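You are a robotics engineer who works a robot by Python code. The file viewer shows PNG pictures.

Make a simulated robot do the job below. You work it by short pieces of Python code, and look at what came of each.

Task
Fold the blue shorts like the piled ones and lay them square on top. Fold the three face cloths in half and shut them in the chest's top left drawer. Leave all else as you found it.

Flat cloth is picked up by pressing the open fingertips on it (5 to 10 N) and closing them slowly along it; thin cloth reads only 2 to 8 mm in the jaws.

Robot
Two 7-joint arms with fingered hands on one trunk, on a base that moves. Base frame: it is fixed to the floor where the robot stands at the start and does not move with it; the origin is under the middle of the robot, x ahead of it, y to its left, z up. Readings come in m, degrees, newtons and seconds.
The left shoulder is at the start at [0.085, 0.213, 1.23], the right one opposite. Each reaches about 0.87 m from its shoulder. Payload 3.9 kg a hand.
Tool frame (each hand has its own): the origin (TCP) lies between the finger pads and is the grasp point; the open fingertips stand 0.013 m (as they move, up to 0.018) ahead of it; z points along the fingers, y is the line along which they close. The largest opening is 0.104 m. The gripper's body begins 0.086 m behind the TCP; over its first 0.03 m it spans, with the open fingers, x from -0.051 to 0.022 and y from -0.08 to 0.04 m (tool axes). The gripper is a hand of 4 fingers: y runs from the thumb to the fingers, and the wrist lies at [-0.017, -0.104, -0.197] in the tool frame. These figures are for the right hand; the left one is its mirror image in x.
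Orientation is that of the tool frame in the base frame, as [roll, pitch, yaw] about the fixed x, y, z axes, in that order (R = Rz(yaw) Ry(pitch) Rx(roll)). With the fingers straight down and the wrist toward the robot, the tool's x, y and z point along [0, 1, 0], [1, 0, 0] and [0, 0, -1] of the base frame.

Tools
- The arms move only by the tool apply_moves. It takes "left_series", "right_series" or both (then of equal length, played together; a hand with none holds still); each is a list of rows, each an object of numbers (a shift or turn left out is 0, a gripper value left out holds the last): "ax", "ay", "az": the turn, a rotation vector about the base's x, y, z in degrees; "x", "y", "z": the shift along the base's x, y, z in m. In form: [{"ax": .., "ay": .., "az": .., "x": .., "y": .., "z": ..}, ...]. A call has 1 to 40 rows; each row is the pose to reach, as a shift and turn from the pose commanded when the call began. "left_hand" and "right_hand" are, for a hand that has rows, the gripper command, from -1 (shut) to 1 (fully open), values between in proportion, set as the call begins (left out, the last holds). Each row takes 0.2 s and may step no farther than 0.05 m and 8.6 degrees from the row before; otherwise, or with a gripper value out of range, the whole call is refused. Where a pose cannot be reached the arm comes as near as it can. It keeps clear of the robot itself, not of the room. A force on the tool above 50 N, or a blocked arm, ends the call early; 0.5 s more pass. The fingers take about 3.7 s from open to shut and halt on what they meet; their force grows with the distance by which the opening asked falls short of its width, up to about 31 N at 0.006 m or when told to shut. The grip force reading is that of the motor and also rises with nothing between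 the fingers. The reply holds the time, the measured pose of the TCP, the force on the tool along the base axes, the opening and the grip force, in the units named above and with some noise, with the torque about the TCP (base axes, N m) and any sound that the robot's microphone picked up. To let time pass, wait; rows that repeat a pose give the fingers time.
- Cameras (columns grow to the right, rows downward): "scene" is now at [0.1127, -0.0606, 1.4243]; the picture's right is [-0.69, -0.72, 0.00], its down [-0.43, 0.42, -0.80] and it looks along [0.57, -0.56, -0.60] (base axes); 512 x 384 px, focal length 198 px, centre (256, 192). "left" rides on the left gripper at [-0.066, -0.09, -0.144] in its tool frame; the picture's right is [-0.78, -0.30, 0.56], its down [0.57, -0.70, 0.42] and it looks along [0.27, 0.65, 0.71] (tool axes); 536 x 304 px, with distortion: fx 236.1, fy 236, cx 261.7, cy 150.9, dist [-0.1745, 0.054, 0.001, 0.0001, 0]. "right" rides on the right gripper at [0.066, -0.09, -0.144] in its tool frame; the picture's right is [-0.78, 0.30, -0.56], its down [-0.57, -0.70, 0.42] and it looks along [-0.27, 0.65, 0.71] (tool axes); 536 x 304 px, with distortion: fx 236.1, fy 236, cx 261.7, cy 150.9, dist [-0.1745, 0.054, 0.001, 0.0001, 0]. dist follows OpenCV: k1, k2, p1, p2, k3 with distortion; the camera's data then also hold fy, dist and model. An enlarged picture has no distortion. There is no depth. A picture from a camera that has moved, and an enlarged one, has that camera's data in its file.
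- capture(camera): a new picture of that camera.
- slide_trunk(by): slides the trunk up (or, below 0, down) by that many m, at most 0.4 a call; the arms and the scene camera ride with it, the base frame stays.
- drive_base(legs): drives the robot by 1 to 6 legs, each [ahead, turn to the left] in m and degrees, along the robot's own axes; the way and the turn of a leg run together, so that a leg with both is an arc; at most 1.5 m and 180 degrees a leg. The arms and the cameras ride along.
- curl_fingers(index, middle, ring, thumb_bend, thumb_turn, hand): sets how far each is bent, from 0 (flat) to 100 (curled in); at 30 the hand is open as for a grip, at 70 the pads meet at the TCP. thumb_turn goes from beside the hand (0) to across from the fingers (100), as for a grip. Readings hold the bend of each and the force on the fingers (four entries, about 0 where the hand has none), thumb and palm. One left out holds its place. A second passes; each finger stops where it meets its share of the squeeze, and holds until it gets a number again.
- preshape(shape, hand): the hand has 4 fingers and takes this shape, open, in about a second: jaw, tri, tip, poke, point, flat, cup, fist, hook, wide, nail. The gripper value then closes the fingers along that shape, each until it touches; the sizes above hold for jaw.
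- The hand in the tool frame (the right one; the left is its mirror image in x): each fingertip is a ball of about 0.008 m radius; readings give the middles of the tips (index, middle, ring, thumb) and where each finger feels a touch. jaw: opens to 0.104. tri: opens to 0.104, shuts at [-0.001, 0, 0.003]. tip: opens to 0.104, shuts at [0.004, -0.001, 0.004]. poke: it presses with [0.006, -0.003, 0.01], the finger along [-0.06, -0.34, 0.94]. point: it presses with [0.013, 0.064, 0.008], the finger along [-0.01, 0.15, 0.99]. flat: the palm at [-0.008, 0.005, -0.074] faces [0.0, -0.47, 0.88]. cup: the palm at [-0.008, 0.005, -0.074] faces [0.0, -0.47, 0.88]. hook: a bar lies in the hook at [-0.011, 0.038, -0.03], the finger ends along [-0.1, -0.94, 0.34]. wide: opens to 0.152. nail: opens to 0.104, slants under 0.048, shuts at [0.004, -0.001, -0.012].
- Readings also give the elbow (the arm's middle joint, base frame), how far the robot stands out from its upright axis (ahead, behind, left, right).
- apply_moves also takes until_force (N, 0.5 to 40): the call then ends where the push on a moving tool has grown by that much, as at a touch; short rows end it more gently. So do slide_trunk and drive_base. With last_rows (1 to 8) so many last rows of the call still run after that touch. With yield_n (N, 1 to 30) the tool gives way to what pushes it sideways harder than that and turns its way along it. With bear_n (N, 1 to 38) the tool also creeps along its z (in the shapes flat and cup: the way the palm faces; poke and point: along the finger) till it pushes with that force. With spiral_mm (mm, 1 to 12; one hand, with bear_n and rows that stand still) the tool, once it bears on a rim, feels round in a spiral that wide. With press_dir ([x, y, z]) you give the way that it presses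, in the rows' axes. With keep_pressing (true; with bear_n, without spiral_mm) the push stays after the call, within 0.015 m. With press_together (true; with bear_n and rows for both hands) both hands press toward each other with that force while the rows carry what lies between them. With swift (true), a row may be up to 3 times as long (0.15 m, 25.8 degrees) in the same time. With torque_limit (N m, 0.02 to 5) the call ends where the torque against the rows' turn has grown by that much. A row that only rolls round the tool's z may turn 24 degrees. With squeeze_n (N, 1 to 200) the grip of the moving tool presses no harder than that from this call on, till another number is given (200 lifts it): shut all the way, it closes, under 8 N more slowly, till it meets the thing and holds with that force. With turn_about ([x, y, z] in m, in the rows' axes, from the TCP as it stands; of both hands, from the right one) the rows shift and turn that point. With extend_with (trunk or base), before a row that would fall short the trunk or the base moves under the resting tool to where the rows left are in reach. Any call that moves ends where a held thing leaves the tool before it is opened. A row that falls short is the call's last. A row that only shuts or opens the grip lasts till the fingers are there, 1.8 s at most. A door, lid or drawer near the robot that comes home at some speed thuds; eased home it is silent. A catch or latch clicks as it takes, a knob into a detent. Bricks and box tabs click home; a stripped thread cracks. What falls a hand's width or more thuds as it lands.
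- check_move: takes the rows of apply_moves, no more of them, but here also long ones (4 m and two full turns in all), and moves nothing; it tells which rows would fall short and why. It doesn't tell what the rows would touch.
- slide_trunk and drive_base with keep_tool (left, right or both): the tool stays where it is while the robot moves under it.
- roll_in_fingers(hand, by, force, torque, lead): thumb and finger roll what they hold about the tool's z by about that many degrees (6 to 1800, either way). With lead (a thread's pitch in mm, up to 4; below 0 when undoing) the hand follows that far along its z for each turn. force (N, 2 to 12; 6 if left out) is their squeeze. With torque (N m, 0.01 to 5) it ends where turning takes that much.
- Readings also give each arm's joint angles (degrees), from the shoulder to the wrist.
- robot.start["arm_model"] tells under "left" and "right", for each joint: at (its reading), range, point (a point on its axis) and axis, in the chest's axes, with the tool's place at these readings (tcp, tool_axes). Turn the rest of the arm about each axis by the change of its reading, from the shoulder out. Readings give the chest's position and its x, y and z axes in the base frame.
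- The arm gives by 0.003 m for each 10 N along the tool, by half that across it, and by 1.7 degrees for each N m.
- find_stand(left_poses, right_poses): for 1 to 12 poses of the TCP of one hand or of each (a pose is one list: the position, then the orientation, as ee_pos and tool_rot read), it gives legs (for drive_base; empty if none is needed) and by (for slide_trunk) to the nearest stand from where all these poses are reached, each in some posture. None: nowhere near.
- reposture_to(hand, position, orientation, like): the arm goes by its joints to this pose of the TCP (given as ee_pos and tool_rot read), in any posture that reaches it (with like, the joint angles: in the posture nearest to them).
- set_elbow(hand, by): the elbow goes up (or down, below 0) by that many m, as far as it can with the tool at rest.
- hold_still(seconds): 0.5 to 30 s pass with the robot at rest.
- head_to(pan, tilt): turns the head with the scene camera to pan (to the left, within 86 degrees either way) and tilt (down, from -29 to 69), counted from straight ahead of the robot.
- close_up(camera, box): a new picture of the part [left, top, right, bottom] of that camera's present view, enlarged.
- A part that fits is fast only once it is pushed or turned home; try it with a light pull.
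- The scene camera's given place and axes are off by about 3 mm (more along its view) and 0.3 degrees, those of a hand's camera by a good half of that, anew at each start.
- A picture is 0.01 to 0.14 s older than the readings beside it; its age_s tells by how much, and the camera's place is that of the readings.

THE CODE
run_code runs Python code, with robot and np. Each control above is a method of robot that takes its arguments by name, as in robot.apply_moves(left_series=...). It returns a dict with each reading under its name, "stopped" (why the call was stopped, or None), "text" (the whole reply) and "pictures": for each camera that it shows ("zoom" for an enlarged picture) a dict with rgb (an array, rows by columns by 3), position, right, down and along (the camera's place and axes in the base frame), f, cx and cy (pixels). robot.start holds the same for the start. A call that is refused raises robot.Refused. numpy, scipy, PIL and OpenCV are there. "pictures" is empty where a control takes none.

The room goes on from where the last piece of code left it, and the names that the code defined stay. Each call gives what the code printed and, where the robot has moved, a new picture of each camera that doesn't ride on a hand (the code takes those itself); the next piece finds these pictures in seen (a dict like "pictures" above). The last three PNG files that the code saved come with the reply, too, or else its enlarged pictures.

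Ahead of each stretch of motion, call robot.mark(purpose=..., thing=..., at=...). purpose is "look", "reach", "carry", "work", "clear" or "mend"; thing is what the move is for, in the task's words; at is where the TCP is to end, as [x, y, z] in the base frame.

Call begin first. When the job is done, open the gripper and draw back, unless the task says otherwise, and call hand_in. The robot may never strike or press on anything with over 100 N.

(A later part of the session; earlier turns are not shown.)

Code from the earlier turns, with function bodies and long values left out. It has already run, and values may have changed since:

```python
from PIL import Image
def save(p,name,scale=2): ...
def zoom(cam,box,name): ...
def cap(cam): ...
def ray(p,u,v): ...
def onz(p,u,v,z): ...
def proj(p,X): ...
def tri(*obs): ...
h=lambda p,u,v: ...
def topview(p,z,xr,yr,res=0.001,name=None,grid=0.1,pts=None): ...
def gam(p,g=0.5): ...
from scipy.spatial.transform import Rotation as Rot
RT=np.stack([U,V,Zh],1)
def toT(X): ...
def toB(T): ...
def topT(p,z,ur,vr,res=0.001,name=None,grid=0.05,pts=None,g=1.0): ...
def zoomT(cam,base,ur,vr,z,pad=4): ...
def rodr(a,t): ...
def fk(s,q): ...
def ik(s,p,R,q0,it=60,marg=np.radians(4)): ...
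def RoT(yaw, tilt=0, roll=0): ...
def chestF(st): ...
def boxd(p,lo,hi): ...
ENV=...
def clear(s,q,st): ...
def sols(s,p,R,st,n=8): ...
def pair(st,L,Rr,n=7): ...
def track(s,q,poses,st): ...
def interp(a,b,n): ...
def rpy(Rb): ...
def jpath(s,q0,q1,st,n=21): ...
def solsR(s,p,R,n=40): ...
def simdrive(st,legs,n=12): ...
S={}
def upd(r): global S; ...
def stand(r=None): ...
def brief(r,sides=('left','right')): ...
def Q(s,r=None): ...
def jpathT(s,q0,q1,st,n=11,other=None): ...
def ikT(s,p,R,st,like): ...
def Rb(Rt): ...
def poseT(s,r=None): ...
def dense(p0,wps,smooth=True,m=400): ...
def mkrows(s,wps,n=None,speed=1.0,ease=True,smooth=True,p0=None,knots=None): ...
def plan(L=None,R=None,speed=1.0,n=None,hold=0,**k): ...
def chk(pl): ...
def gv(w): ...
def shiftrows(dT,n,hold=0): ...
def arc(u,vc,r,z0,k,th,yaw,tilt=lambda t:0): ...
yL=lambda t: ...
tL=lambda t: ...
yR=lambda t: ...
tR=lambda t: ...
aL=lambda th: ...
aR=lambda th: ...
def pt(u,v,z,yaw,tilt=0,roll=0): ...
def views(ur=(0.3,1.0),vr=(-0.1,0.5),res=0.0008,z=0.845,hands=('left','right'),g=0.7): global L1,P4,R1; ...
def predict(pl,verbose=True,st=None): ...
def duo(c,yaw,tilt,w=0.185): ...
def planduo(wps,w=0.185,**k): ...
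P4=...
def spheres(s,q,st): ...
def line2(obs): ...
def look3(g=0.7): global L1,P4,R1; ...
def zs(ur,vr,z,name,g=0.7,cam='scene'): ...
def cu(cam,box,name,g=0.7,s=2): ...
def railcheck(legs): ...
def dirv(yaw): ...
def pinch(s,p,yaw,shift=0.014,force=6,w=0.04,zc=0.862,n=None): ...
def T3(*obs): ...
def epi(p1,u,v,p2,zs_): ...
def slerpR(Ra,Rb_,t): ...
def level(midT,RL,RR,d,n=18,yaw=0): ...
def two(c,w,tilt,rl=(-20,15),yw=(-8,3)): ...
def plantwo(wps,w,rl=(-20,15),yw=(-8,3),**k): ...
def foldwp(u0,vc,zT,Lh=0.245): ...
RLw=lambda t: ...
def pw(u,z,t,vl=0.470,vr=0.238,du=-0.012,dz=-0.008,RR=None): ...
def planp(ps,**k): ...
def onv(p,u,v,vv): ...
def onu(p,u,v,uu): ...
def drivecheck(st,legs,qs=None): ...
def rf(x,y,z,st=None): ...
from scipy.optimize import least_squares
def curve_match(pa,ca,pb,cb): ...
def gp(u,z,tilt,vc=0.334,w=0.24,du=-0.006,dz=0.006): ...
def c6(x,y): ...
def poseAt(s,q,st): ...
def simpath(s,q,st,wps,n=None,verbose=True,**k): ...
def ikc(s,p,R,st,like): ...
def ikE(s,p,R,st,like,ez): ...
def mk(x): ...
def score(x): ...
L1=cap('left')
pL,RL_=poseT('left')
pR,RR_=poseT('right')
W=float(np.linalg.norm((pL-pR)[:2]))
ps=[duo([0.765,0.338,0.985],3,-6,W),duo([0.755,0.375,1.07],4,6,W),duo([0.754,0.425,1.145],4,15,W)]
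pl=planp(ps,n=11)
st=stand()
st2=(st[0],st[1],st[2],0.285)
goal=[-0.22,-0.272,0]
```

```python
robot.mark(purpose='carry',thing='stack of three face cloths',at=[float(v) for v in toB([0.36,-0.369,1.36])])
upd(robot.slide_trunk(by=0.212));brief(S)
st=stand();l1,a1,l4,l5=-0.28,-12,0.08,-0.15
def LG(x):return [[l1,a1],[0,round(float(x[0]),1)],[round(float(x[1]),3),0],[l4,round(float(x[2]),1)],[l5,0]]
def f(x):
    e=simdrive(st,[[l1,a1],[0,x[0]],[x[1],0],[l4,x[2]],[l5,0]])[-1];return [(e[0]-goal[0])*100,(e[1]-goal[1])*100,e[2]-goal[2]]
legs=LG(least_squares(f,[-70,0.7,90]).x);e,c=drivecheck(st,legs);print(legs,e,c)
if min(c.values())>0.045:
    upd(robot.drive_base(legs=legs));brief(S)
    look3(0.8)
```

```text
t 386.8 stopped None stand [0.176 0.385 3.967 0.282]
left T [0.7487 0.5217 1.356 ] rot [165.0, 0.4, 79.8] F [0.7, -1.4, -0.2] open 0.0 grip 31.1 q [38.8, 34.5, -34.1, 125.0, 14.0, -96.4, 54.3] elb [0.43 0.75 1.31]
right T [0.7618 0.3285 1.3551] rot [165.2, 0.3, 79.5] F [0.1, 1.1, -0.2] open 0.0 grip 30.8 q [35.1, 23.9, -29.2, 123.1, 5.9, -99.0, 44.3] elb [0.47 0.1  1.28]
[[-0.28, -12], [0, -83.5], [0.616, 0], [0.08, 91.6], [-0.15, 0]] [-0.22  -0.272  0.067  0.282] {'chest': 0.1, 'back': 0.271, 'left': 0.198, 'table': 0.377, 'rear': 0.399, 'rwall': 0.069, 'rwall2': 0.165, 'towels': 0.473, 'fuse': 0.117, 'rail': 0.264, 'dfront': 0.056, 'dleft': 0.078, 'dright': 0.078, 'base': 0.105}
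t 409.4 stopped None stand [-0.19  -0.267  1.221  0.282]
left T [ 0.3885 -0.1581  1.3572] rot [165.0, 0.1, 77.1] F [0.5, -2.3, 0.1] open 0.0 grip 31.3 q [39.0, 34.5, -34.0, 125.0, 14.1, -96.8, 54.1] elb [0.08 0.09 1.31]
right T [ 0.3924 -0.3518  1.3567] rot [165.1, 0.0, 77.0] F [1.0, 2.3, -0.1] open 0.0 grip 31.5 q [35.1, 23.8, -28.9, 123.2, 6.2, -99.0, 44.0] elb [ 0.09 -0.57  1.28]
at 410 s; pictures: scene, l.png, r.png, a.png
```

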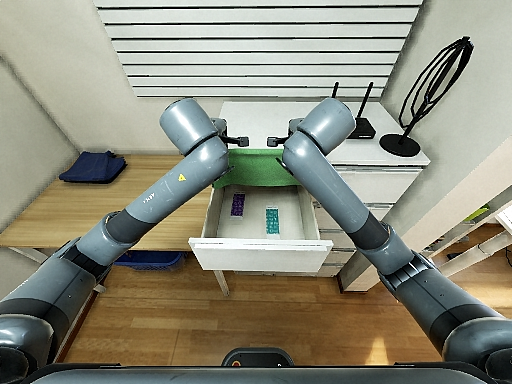

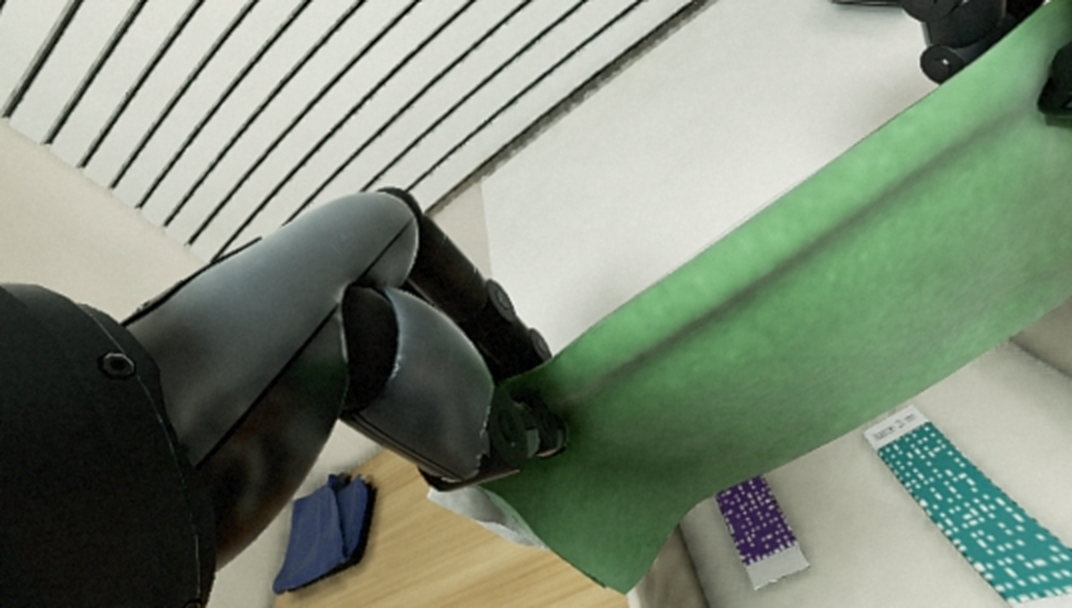

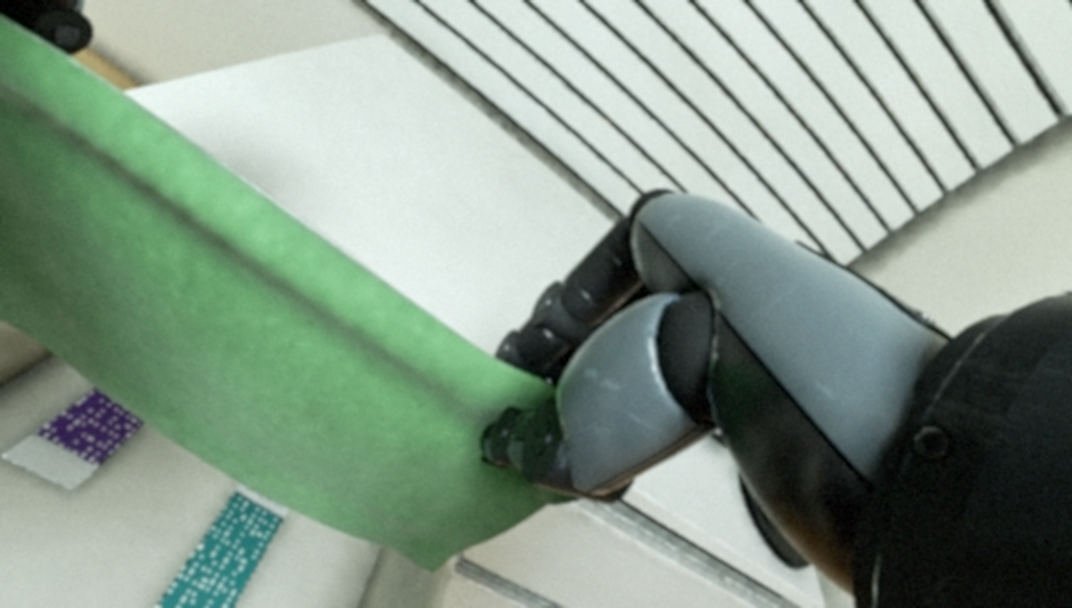

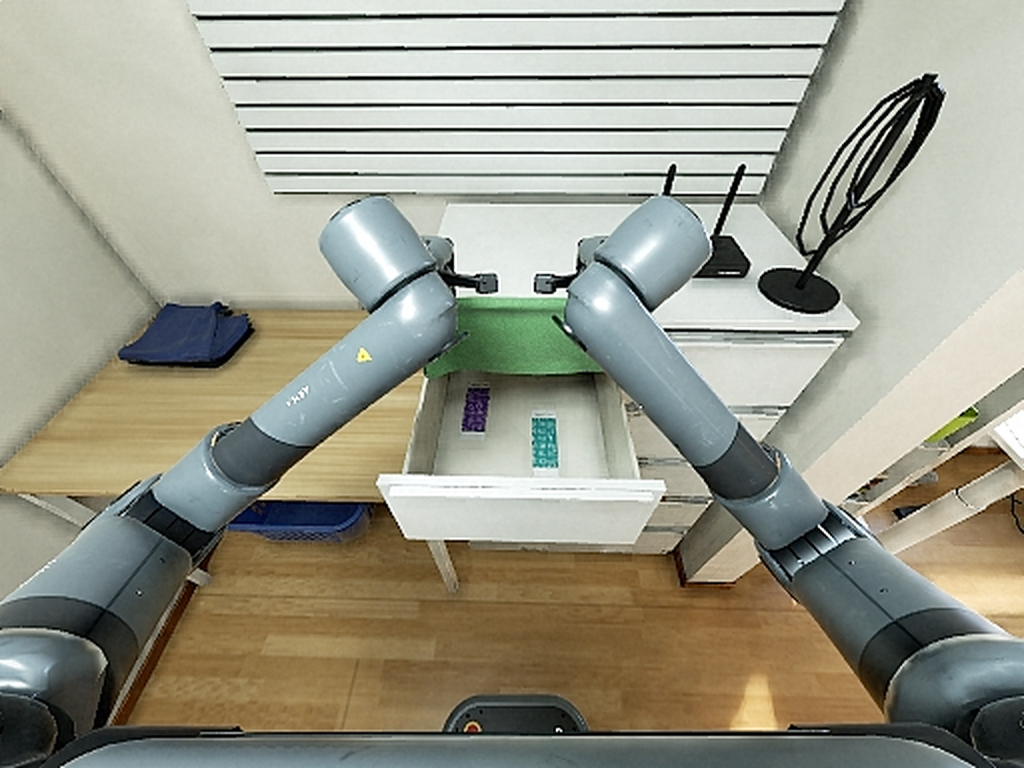

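```python
print(S['text'][-400:])
ZS=cu('scene',[180,160,340,280],'a.png',g=0.9)
```

```text
72, 0.0029]]
right_joint angles: [35.1, 23.8, -28.9, 123.2, 6.2, -99.0, 44.0]
right_elbow: [-0.058, -0.57, 1.277]
trunk travel left (down, up): [-0.932, 0.008]
robot x, y, heading: [-0.2536, -0.2106, -13.4]
stands out: [0.62, 0.24, 0.42, 0.38]
chest position: [-0.2501, -0.2117, 1.4795]
chest axes: [[0.9737, -0.228, -0.0001], [0.228, 0.9737, 0.0004], [0.0, -0.0004, 1.0]]
head pan, tilt: [0.0, 48.0]
at 411 s; pictures: a.png
```

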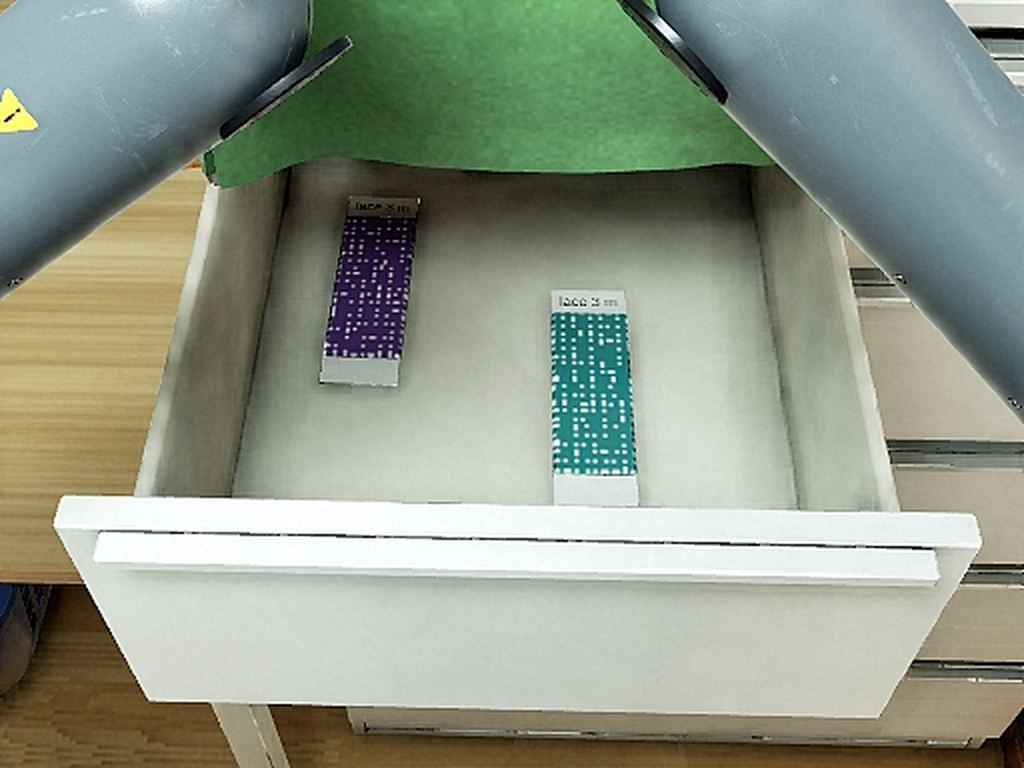

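```python
def Z_(x,y,z):return toT(onz(*h(ZS,x,y),z)).round(3)
print('front top back',Z_(62,496,1.193),Z_(975,515,1.193),'front edge',Z_(55,527,1.193),Z_(982,547,1.193))
print('side top inner L',Z_(150,495,1.168),Z_(218,190,1.168),'R',Z_(880,510,1.168),Z_(832,225,1.168))
for zf in (1.005,1.015):
    print(zf,'floor L',Z_(233,497,zf),Z_(290,170,zf),'R',Z_(799,508,zf),Z_(750,170,zf))
print('teal',Z_(552,290,1.013),Z_(625,291,1.013),Z_(555,503,1.013),Z_(638,505,1.013))
print('purple',Z_(348,197,1.013),Z_(421,198,1.013),Z_(320,383,1.013),Z_(397,386,1.013))
print('teal tri',T3((ZS,552,290),(L1,865,432)),T3((ZS,625,291),(L1,912,405)))
print('green BL',T3((ZS,219,188),(L1,628,593)))
print('chest corner R',toT(onz(*h(P4,858,323),1.233)).round(3))
```

```text
front top back [ 0.212 -0.072  1.193] [ 0.211 -0.469  1.193] front edge [ 0.197 -0.073  1.193] [ 0.196 -0.469  1.193]
side top inner L [ 0.227 -0.103  1.168] [ 0.418 -0.103  1.168] R [ 0.227 -0.437  1.168] [ 0.399 -0.443  1.168]
1.005 floor L [ 0.317 -0.103  1.005] [ 0.589 -0.103  1.005] R [ 0.317 -0.443  1.005] [ 0.596 -0.446  1.005]
1.015 floor L [ 0.311 -0.105  1.015] [ 0.579 -0.106  1.015] R [ 0.311 -0.44   1.015] [ 0.586 -0.443  1.015]
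teal [ 0.473 -0.297  1.013] [ 0.473 -0.346  1.013] [ 0.313 -0.296  1.013] [ 0.312 -0.345  1.013]
purple [ 0.555 -0.15   1.013] [ 0.555 -0.203  1.013] [ 0.394 -0.148  1.013] [ 0.393 -0.197  1.013]
teal tri (array([ 0.4748, -0.295 ,  1.0094]), [0.002, 0.002]) (array([ 0.4777, -0.3442,  1.0048]), [0.0031, 0.0031])
green BL (array([ 0.3548, -0.1246,  1.2387]), [0.0006, 0.0006])
chest corner R [ 0.513 -0.876  1.233]
at 411 s; pictures: none, as the robot has not moved
```

```python
ENV['dleft']=([0.21,-0.103,0.99],[0.52,-0.088,1.172]);ENV['dright']=([0.21,-0.457,0.99],[0.52,-0.443,1.172])
ENV['chest']=([0.5135,-0.95,1.21],[1.05,-0.065,1.235])
vc=-0.270
wps=[([0.35,vc+0.003,1.27],0,2),([0.318,vc,1.16],0,-8),([0.332,vc,1.11],0,-14),([0.372,vc,1.068],0,-22),([0.408,vc,1.04],0,-28)]
pl=planduo(wps,w=W,n=18);res=predict(pl);chk(pl)
for s in res:print(s,[(round(float(t[2]['dfront']),3),round(float(t[3][4][2]),2)) for t in res[s][8::2]+res[s][-1:]])
```

```text
left end q [ 42.  19. -45.  69.  36. -81.  42.] elb [0.1  0.01 1.29] err 0.0 {'chest': 0.055, 'back': 0.578, 'left': 0.857, 'table': 0.327, 'rear': 0.692, 'rwall': 0.822, 'rwall2': 0.62, 'towels': 0.882, 'fuse': 0.752, 'rail': 0.776, 'dfront': 0.034, 'dleft': 0.016, 'dright': 0.186, 'body': 0.128}
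right end q [ 36.  15. -33.  71.  27. -85.  36.] elb [ 0.09 -0.52  1.27] err 0.0 {'chest': 0.055, 'back': 0.578, 'left': 1.274, 'table': 0.445, 'rear': 0.656, 'rwall': 0.371, 'rwall2': 0.401, 'towels': 0.843, 'fuse': 1.169, 'rail': 1.228, 'dfront': 0.022, 'dleft': 0.18, 'dright': 0.022, 'body': 0.096}
18 rows: every row is in reach
left [(0.09, 1.26), (0.074, 1.26), (0.048, 1.26), (0.035, 1.27), (0.034, 1.28), (0.038, 1.29)]
right [(0.088, 1.23), (0.069, 1.23), (0.04, 1.23), (0.022, 1.24), (0.022, 1.26), (0.026, 1.27)]
at 411 s; pictures: scene
```

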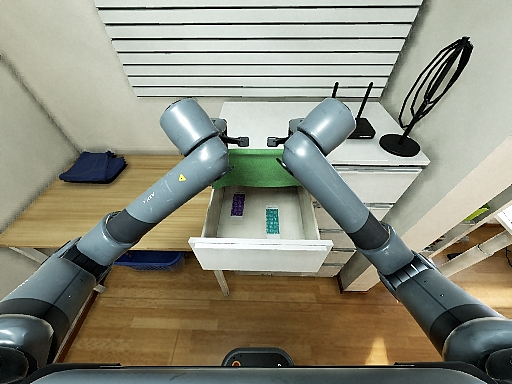

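```python
robot.mark(purpose='carry',thing='stack of three face cloths',at=[float(v) for v in toB([0.408,vc-W/2,1.04])])
upd(robot.set_elbow(hand='right',by=0.075));upd(robot.set_elbow(hand='left',by=0.04));brief(S)
pl=planduo(wps,w=W,n=18);res=predict(pl)
pl=planduo(wps[:2],w=W,n=10)
if chk(pl):
    upd(robot.apply_moves(**pl));brief(S)
ZS=cu('scene',[180,160,340,280],'a.png',g=0.8)
L1=cap('left');R1=cap('right')
for p,n in ((L1,'l.png'),(R1,'r.png')):Image.fromarray(gam(p,0.7)).resize((1072,608),Image.LANCZOS).save(n)
```

```text
t 413.4 stopped None stand [-0.189 -0.267  1.214  0.283]
left T [ 0.3887 -0.1584  1.357 ] rot [165.0, 0.2, 77.1] F [0.5, -1.4, 0.3] open 0.0 grip 30.9 q [43.2, 43.2, -39.1, 126.4, 20.4, -93.7, 61.9] elb [0.09 0.12 1.35]
right T [ 0.3928 -0.3512  1.3563] rot [165.3, 0.1, 76.8] F [-0.2, 0.9, -0.2] open 0.0 grip 31.0 q [44.2, 44.8, -40.2, 126.5, 21.8, -93.1, 62.9] elb [ 0.1  -0.65  1.35]
left end q [ 46.  23. -53.  71.  43. -78.  46.] elb [0.11 0.02 1.31] err 0.0 {'chest': 0.055, 'back': 0.578, 'left': 0.827, 'table': 0.327, 'rear': 0.723, 'rwall': 0.826, 'rwall2': 0.62, 'towels': 0.884, 'fuse': 0.722, 'rail': 0.751, 'dfront': 0.044, 'dleft': 0.016, 'dright': 0.186, 'body': 0.143}
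right end q [ 43.  28. -52.  75.  44. -79.  47.] elb [ 0.11 -0.57  1.31] err 0.0 {'chest': 0.055, 'back': 0.578, 'left': 1.272, 'table': 0.445, 'rear': 0.73, 'rwall': 0.348, 'rwall2': 0.336, 'towels': 0.848, 'fuse': 1.167, 'rail': 1.228, 'dfront': 0.044, 'dleft': 0.18, 'dright': 0.022, 'body': 0.144}
10 rows: every row is in reach
t 415.9 stopped None stand [-0.189 -0.267  1.214  0.283]
left T [ 0.3174 -0.1725  1.159 ] rot [-172.1, -0.1, 75.5] F [-0.4, -2.8, 0.0] open 0.0 grip 31.0 q [29.2, 39.8, -49.2, 120.8, 22.9, -89.4, 63.0] elb [0.03 0.12 1.29]
right T [ 0.3174 -0.3669  1.1598] rot [-172.3, -0.1, 75.6] F [1.0, 1.8, 0.3] open 0.0 grip 31.2 q [26.9, 44.3, -47.5, 123.5, 23.8, -88.4, 64.6] elb [ 0.04 -0.66  1.3 ]
["left joints allow a turn about the tool's z of: [240.0, -40.0]", "right joints allow a turn about the tool's z of: [40.0, -240.0]"]
at 417 s; pictures: scene, a.png, l.png, r.png
```

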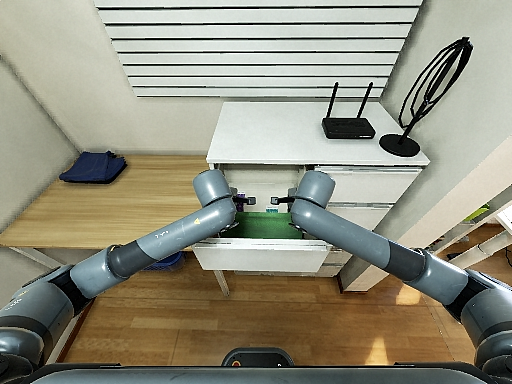

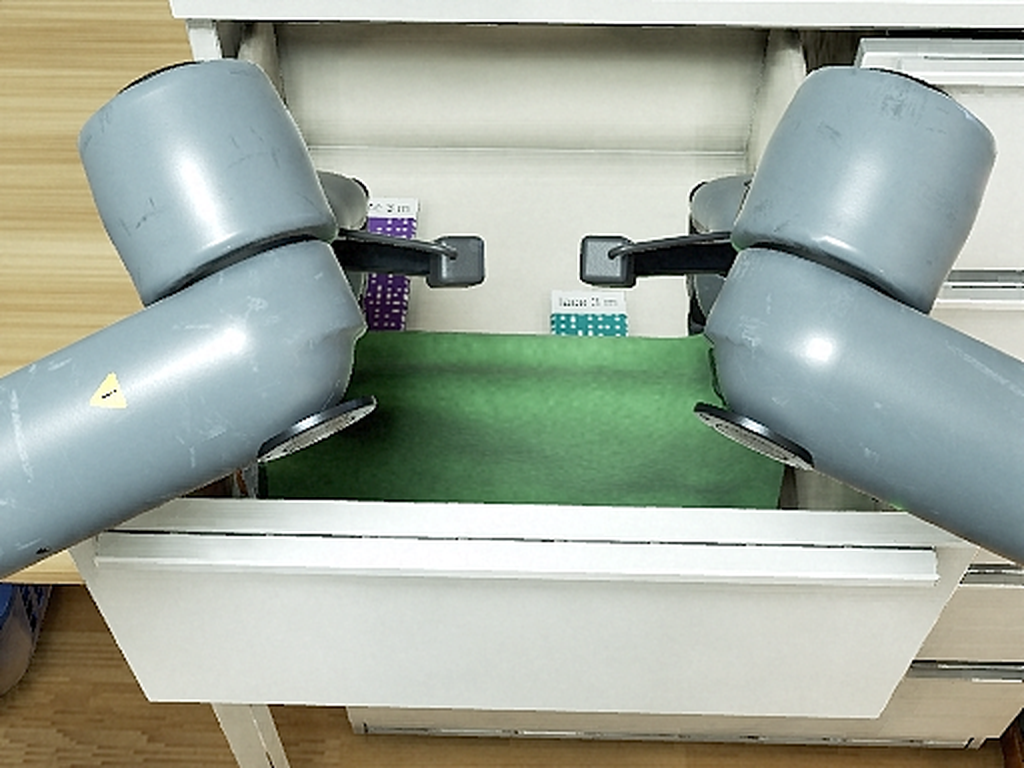

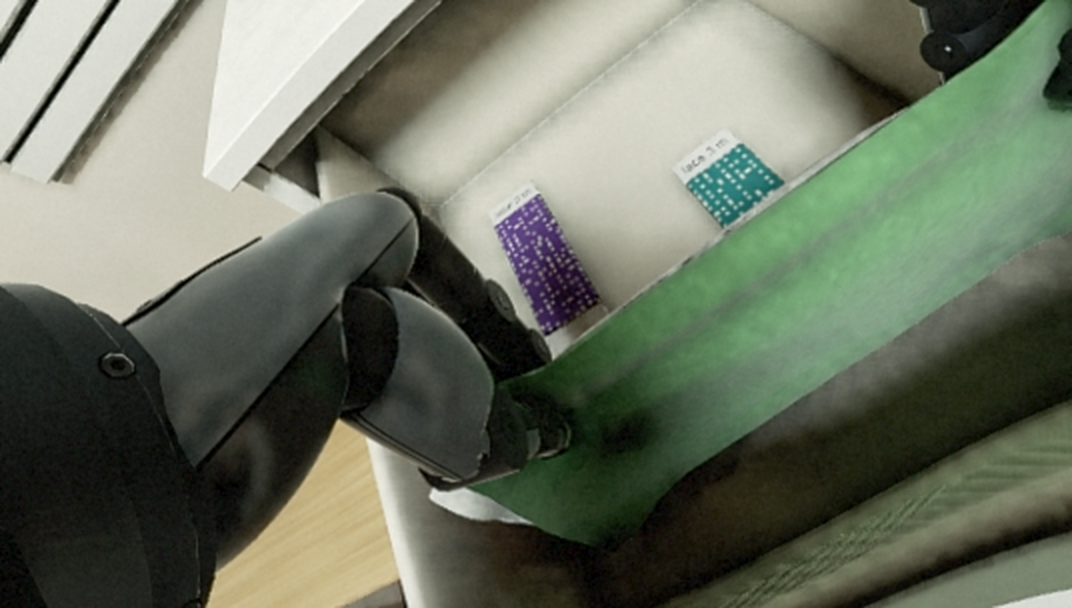

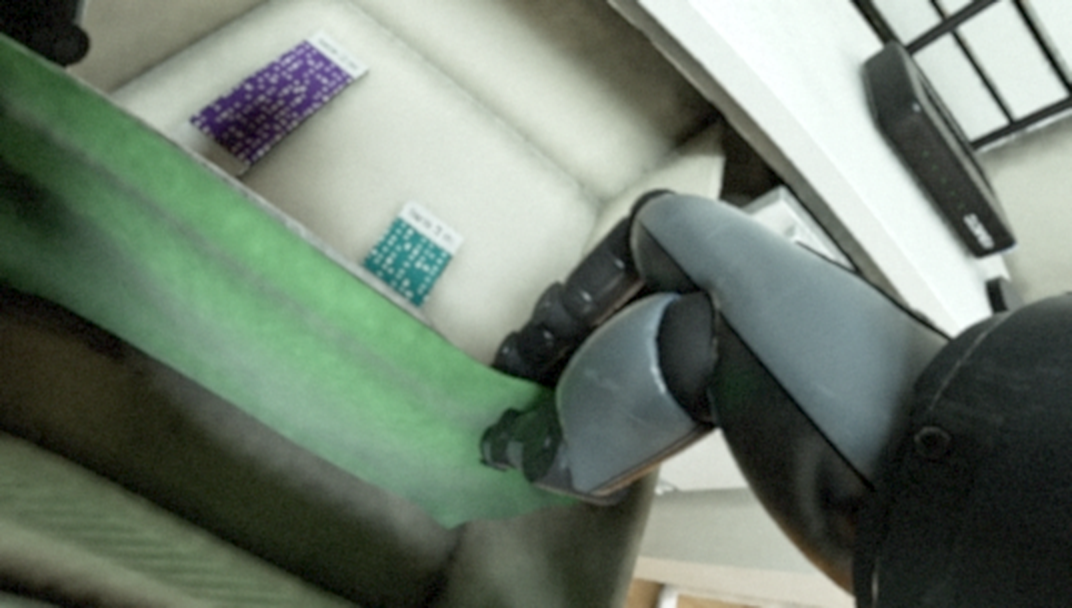

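```python
wps2=[([0.320,vc,1.135],0,-11),([0.340,vc,1.106],0,-15),([0.377,vc,1.068],0,-22),([0.412,vc,1.043],0,-28)]
pl=planduo(wps2,w=W,n=11);res=predict(pl)
if chk(pl):
    upd(robot.apply_moves(**pl));brief(S)
ZS=cu('scene',[195,175,325,260],'a.png',g=0.7)
L1=cap('left');R1=cap('right')
for p,n in ((L1,'l.png'),(R1,'r.png')):Image.fromarray(gam(p,0.6)).resize((1072,608),Image.LANCZOS).save(n)
```

```text
left end q [ 46.  23. -52.  70.  43. -79.  45.] elb [0.11 0.02 1.31] err 0.0 {'chest': 0.05, 'back': 0.574, 'left': 0.832, 'table': 0.33, 'rear': 0.72, 'rwall': 0.828, 'rwall2': 0.619, 'towels': 0.884, 'fuse': 0.727, 'rail': 0.754, 'dfront': 0.045, 'dleft': 0.016, 'dright': 0.186, 'body': 0.144}
right end q [ 44.  27. -51.  74.  44. -79.  46.] elb [ 0.11 -0.57  1.31] err 0.0 {'chest': 0.05, 'back': 0.574, 'left': 1.284, 'table': 0.447, 'rear': 0.727, 'rwall': 0.348, 'rwall2': 0.374, 'towels': 0.847, 'fuse': 1.179, 'rail': 1.227, 'dfront': 0.045, 'dleft': 0.18, 'dright': 0.022, 'body': 0.144}
11 rows: every row is in reach
t 419.2 stopped None stand [-0.191 -0.267  1.214  0.283]
left T [ 0.4113 -0.1742  1.0461] rot [-152.0, 0.3, 75.5] F [-1.8, -2.6, 4.6] open 0.0 grip 31.4 q [46.1, 22.4, -51.6, 69.7, 43.5, -78.9, 44.9] elb [0.11 0.02 1.31]
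right T [ 0.4112 -0.3666  1.0441] rot [-152.0, -0.1, 75.7] F [-0.2, 1.4, 3.0] open 0.0 grip 31.0 q [43.5, 26.7, -50.4, 73.6, 43.8, -79.2, 45.8] elb [ 0.11 -0.56  1.31]
["left joints allow a turn about the tool's z of: [60.0, -40.0]", "right joints allow a turn about the tool's z of: [30.0, -70.0]"]
at 419 s; pictures: scene, a.png, l.png, r.png
```

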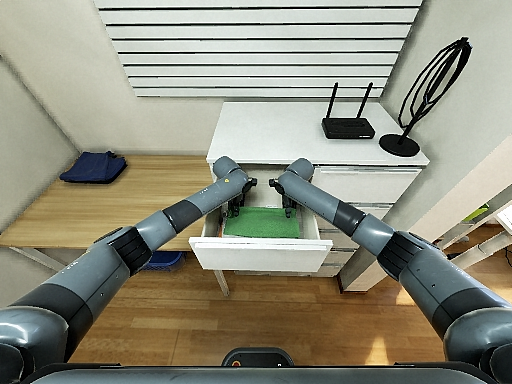

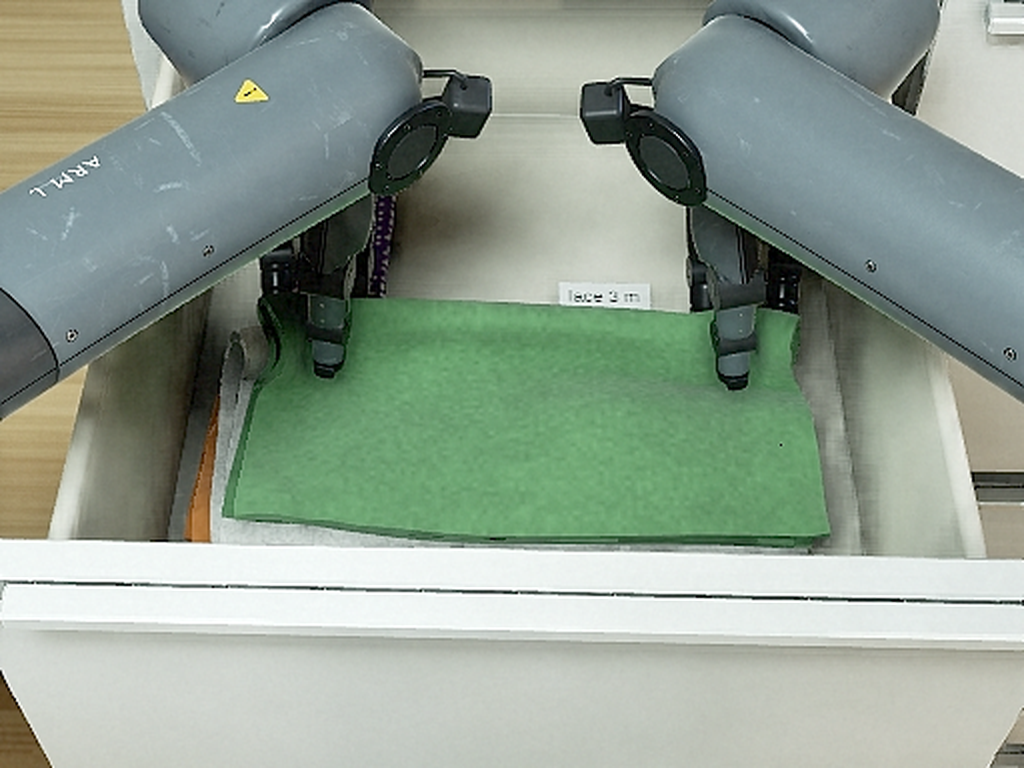

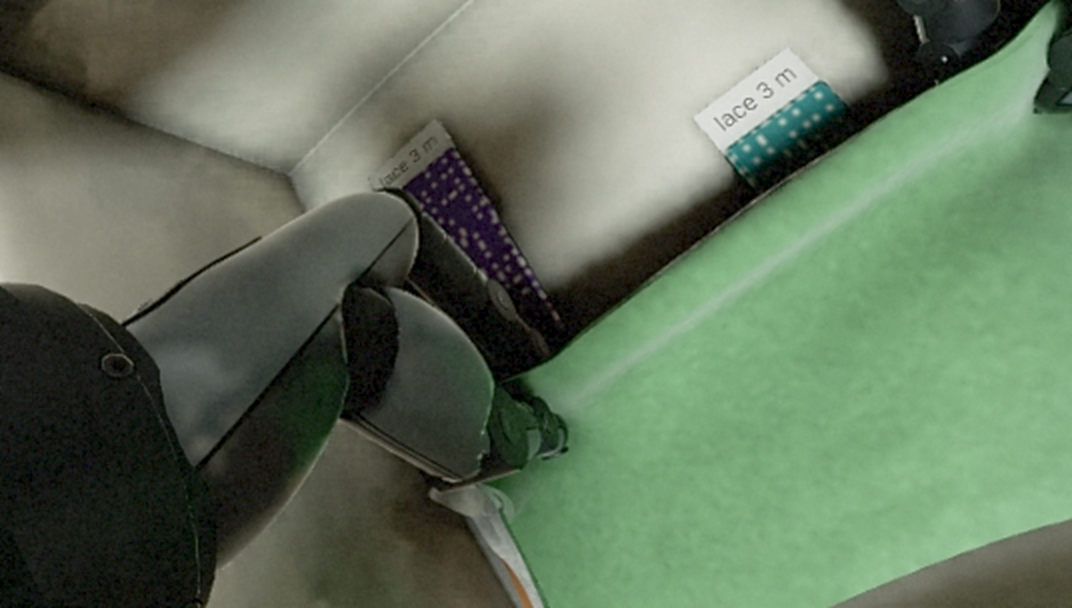

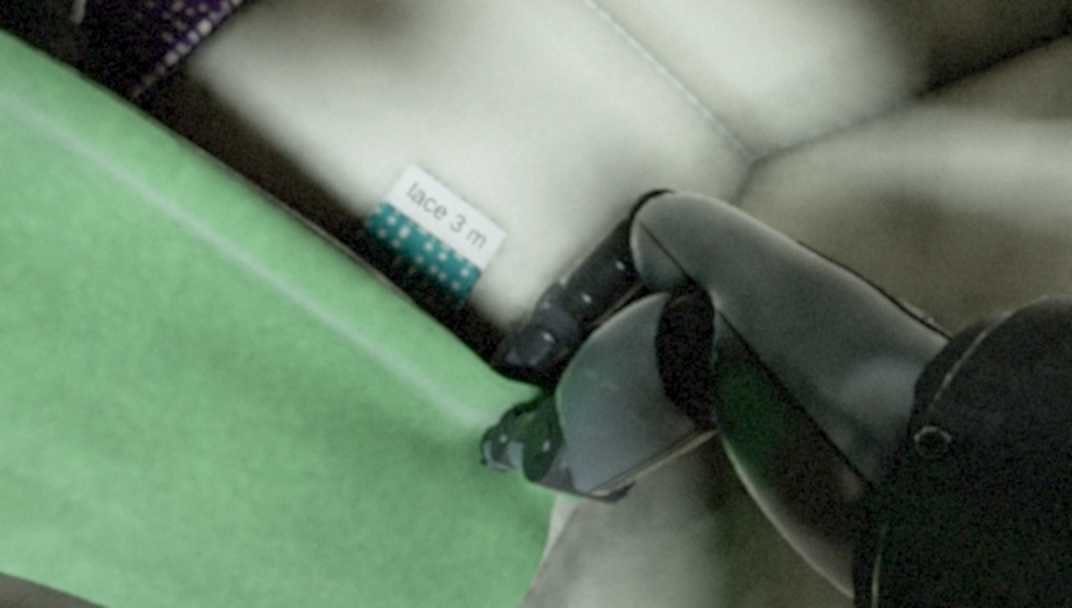

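```python
for s in ('left','right'):
    p,R=poseT(s);print(s,S[s+'_finger forces'],S[s+'_wrist_torque'],[np.round(p+R@np.array(a),4).tolist() for a in S[s+'_fingertips']])
print([l for l in S['text'].split('\n') if 'touch' in l or 'sound' in l or 'heard' in l])
print('teal',T3((L1,697,116),(R1,413,165)),T3((L1,790,48),(R1,507,233)),T3((ZS,560,283),(L1,697,116)),T3((ZS,650,284),(R1,507,233)))
print('back corner',toT(onz(*h(L1,290,174),1.01)).round(3),toT(onz(*h(R1,755,160),1.01)).round(3))
```

```text
left [0.1, 0.1, 0.1, 0.1, 0.0, 0.1] [0.02, 0.03, 0.03] [[0.4124, -0.1809, 1.0416], [0.4132, -0.1626, 1.0388], [0.4127, -0.145, 1.0457], [0.3953, -0.1732, 1.0507]]
right [0.0, 0.0, 0.1, 0.0, 0.0, 0.1] [0.15, -0.1, -0.08] [[0.4125, -0.3587, 1.0393], [0.414, -0.3772, 1.036], [0.4111, -0.3953, 1.0436], [0.3938, -0.3701, 1.0501]]
[]
teal (array([ 0.46  , -0.2845,  1.0449]), [0.0011, 0.0011]) (array([ 0.4622, -0.3282,  1.0401]), [0.0004, 0.0004]) (array([ 0.4732, -0.2945,  1.0148]), [0.0021, 0.0021]) (array([ 0.4709, -0.3386,  1.018 ]), [0.0069, 0.0069])
back corner [ 0.609 -0.1    1.01 ] [ 0.613 -0.434  1.01 ]
at 419 s; pictures: none, as the robot has not moved
```

```python
robot.mark(purpose='clear',thing='stack of three face cloths',at=[float(v) for v in toB([0.38,vc-W/2,1.30])])
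pl={}
for s in ('left','right'):
    p,R=poseT(s);D0=0.02;th0=np.radians(28)
    zf=p[2]-(D0/2*np.sin(th0)+0.004*np.cos(th0));ut=p[0]-(D0/2*np.cos(th0)+0.003*np.sin(th0))
    rows=[]
    for i in range(1,12):
        w=min(0.004+0.0056*i,0.06);D=w+0.016;a=28-8*w/0.06;th=np.radians(a)
        P=np.array([ut+D/2*np.cos(th)+0.003*np.sin(th),p[1],zf+0.002*min(i,2)+D/2*np.sin(th)+0.004*np.cos(th)])
        dp=RT@(P-p);rv=RT@Rot.from_matrix(RoT(0,-a)@RoT(0,-28).T).as_rotvec(degrees=True)
        rows.append(dict(x=float(dp[0]),y=float(dp[1]),z=float(dp[2]),ax=float(rv[0]),ay=float(rv[1]),az=float(rv[2])))
    pl[s+'_series']=rows
predict(pl)
if chk(pl):
    upd(robot.apply_moves(**pl,left_hand=gv(0.06),right_hand=gv(0.06)));brief(S)
ZS=cu('scene',[195,175,325,260],'a.png',g=0.7)
L1=cap('left');R1=cap('right')
for p,n in ((L1,'l.png'),(R1,'r.png')):Image.fromarray(gam(p,0.6)).resize((1072,608),Image.LANCZOS).save(n)
```

```text
left end q [ 46.  24. -52.  72.  38. -74.  47.] elb [0.11 0.03 1.31] err 0.0 {'chest': 0.044, 'back': 0.553, 'left': 0.919, 'table': 0.337, 'rear': 0.748, 'rwall': 0.827, 'rwall2': 0.619, 'towels': 0.888, 'fuse': 0.814, 'rail': 0.848, 'dfront': 0.052, 'dleft': 0.017, 'dright': 0.187, 'body': 0.15}
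right end q [ 43.  28. -51.  76.  38. -74.  48.] elb [ 0.11 -0.57  1.31] err 0.0 {'chest': 0.044, 'back': 0.553, 'left': 1.284, 'table': 0.45, 'rear': 0.753, 'rwall': 0.404, 'rwall2': 0.378, 'towels': 0.851, 'fuse': 1.184, 'rail': 1.257, 'dfront': 0.05, 'dleft': 0.181, 'dright': 0.022, 'body': 0.157}
11 rows: every row is in reach
t 421.6 stopped None stand [-0.19  -0.267  1.214  0.281]
left T [ 0.4387 -0.1721  1.0566] rot [-159.9, -0.1, 75.6] F [0.0, -0.2, 0.7] open 0.0595 grip 0.1 q [45.8, 23.7, -52.0, 72.0, 37.8, -74.2, 47.2] elb [0.11 0.03 1.31]
right T [ 0.4384 -0.3676  1.0564] rot [-160.0, 0.0, 75.6] F [0.2, -1.0, 0.9] open 0.0627 grip 0.1 q [43.7, 28.7, -51.6, 76.1, 39.0, -74.2, 48.7] elb [ 0.11 -0.57  1.31]
["left joints allow a turn about the tool's z of: [70.0, -40.0]", "right joints allow a turn about the tool's z of: [30.0, -70.0]"]
at 422 s; pictures: scene, a.png, l.png, r.png
```

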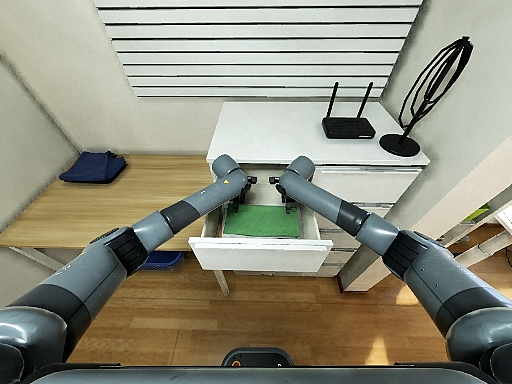

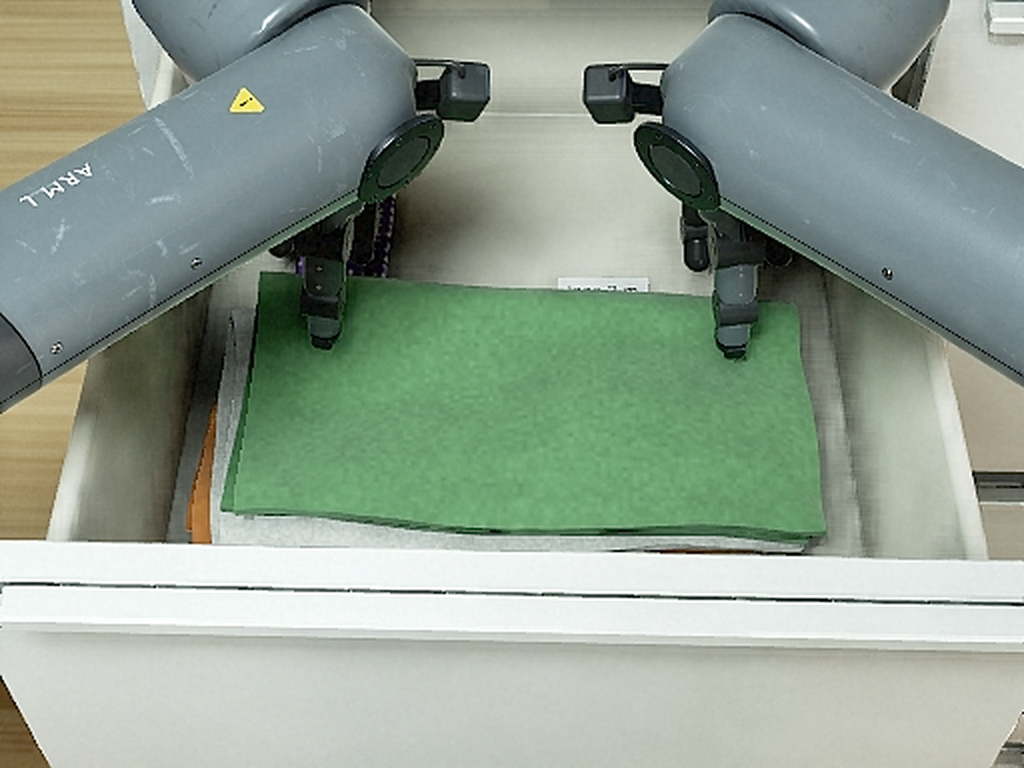

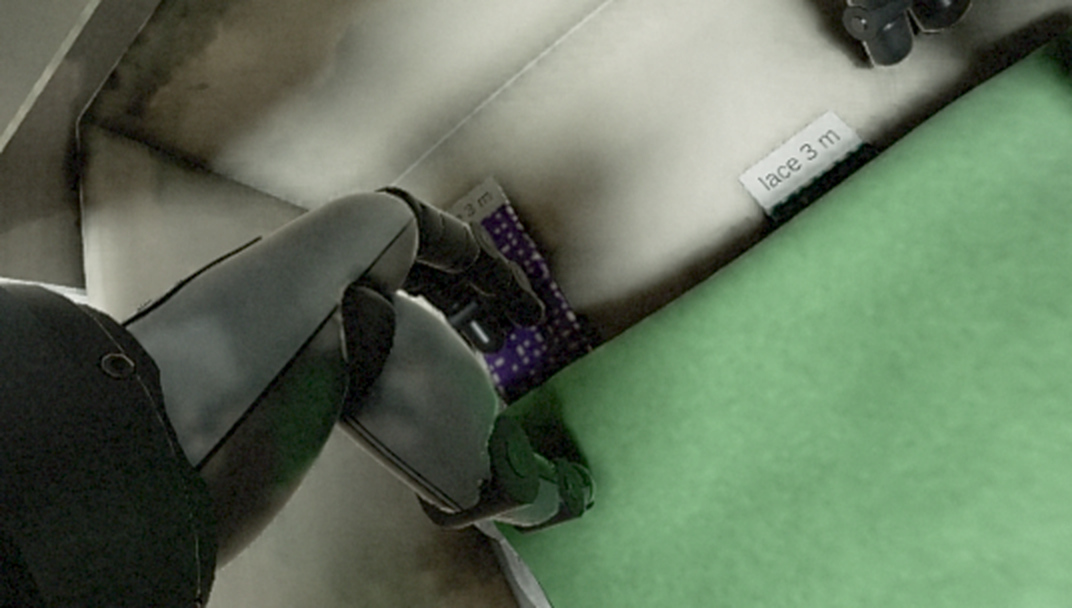

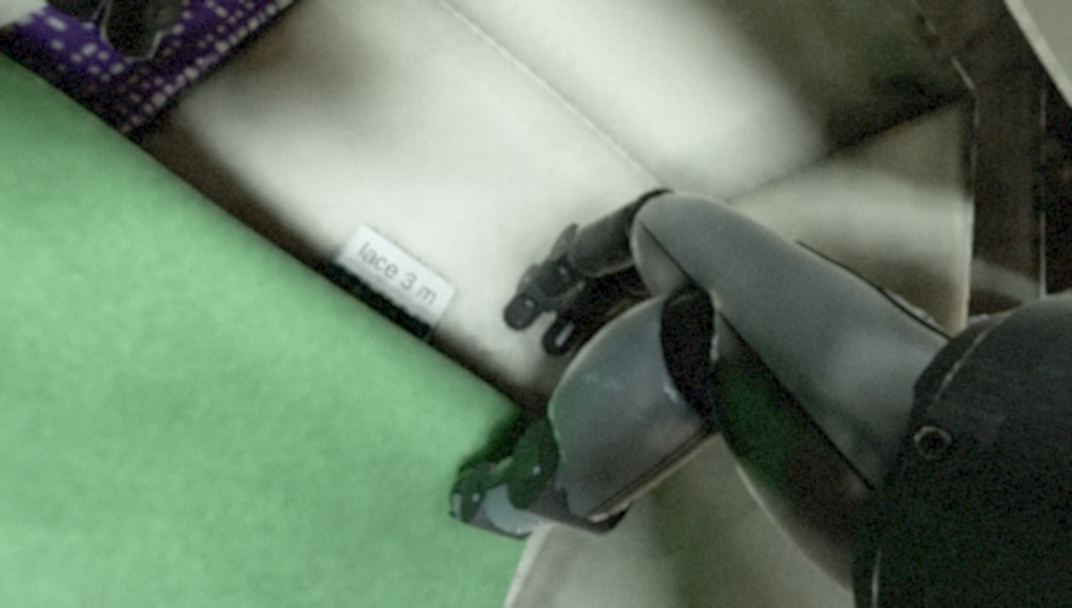

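```python
wps3=[([0.437,vc,1.10],0,-17),([0.415,vc,1.17],0,-10),([0.385,vc,1.25],0,-2)]
ps=[duo(*x,w=W) for x in wps3]
pl=planp(ps,n=8);res=predict(pl)
if chk(pl):
    upd(robot.apply_moves(**pl));brief(S)
ZS=cu('scene',[195,175,325,260],'a.png',g=0.7)
L1=cap('left');R1=cap('right')
for p,n in ((L1,'l.png'),(R1,'r.png')):Image.fromarray(gam(p,0.6)).resize((1072,608),Image.LANCZOS).save(n)
```

```text
left end q [ 41.  38. -43. 116.  29. -92.  59.] elb [0.08 0.1  1.32] err 0.0 {'chest': 0.031, 'back': 0.553, 'left': 0.846, 'table': 0.361, 'rear': 0.746, 'rwall': 0.828, 'rwall2': 0.62, 'towels': 0.887, 'fuse': 0.741, 'rail': 0.775, 'dfront': 0.059, 'dleft': 0.016, 'dright': 0.193, 'body': 0.156}
right end q [ 39.  44. -42. 119.  31. -91.  61.] elb [ 0.09 -0.65  1.33] err 0.0 {'chest': 0.031, 'back': 0.553, 'left': 1.284, 'table': 0.471, 'rear': 0.752, 'rwall': 0.383, 'rwall2': 0.347, 'towels': 0.851, 'fuse': 1.179, 'rail': 1.25, 'dfront': 0.06, 'dleft': 0.188, 'dright': 0.022, 'body': 0.166}
8 rows: every row is in reach
t 423.7 stopped None stand [-0.19  -0.267  1.214  0.282]
left T [ 0.3845 -0.1733  1.2508] rot [-178.1, 0.1, 75.7] F [0.7, 0.0, 0.6] open 0.0595 grip 0.0 q [41.7, 39.1, -44.1, 115.8, 29.2, -92.0, 60.3] elb [0.09 0.1  1.33]
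right T [ 0.3847 -0.3677  1.2502] rot [-177.7, 0.0, 75.7] F [-0.4, -0.6, 0.1] open 0.0627 grip 0.1 q [39.0, 43.3, -41.7, 118.4, 30.7, -91.7, 60.6] elb [ 0.09 -0.64  1.33]
["left joints allow a turn about the tool's z of: [220.0, -50.0]", "right joints allow a turn about the tool's z of: [40.0, -230.0]"]
at 424 s; pictures: scene, a.png, l.png, r.png
```

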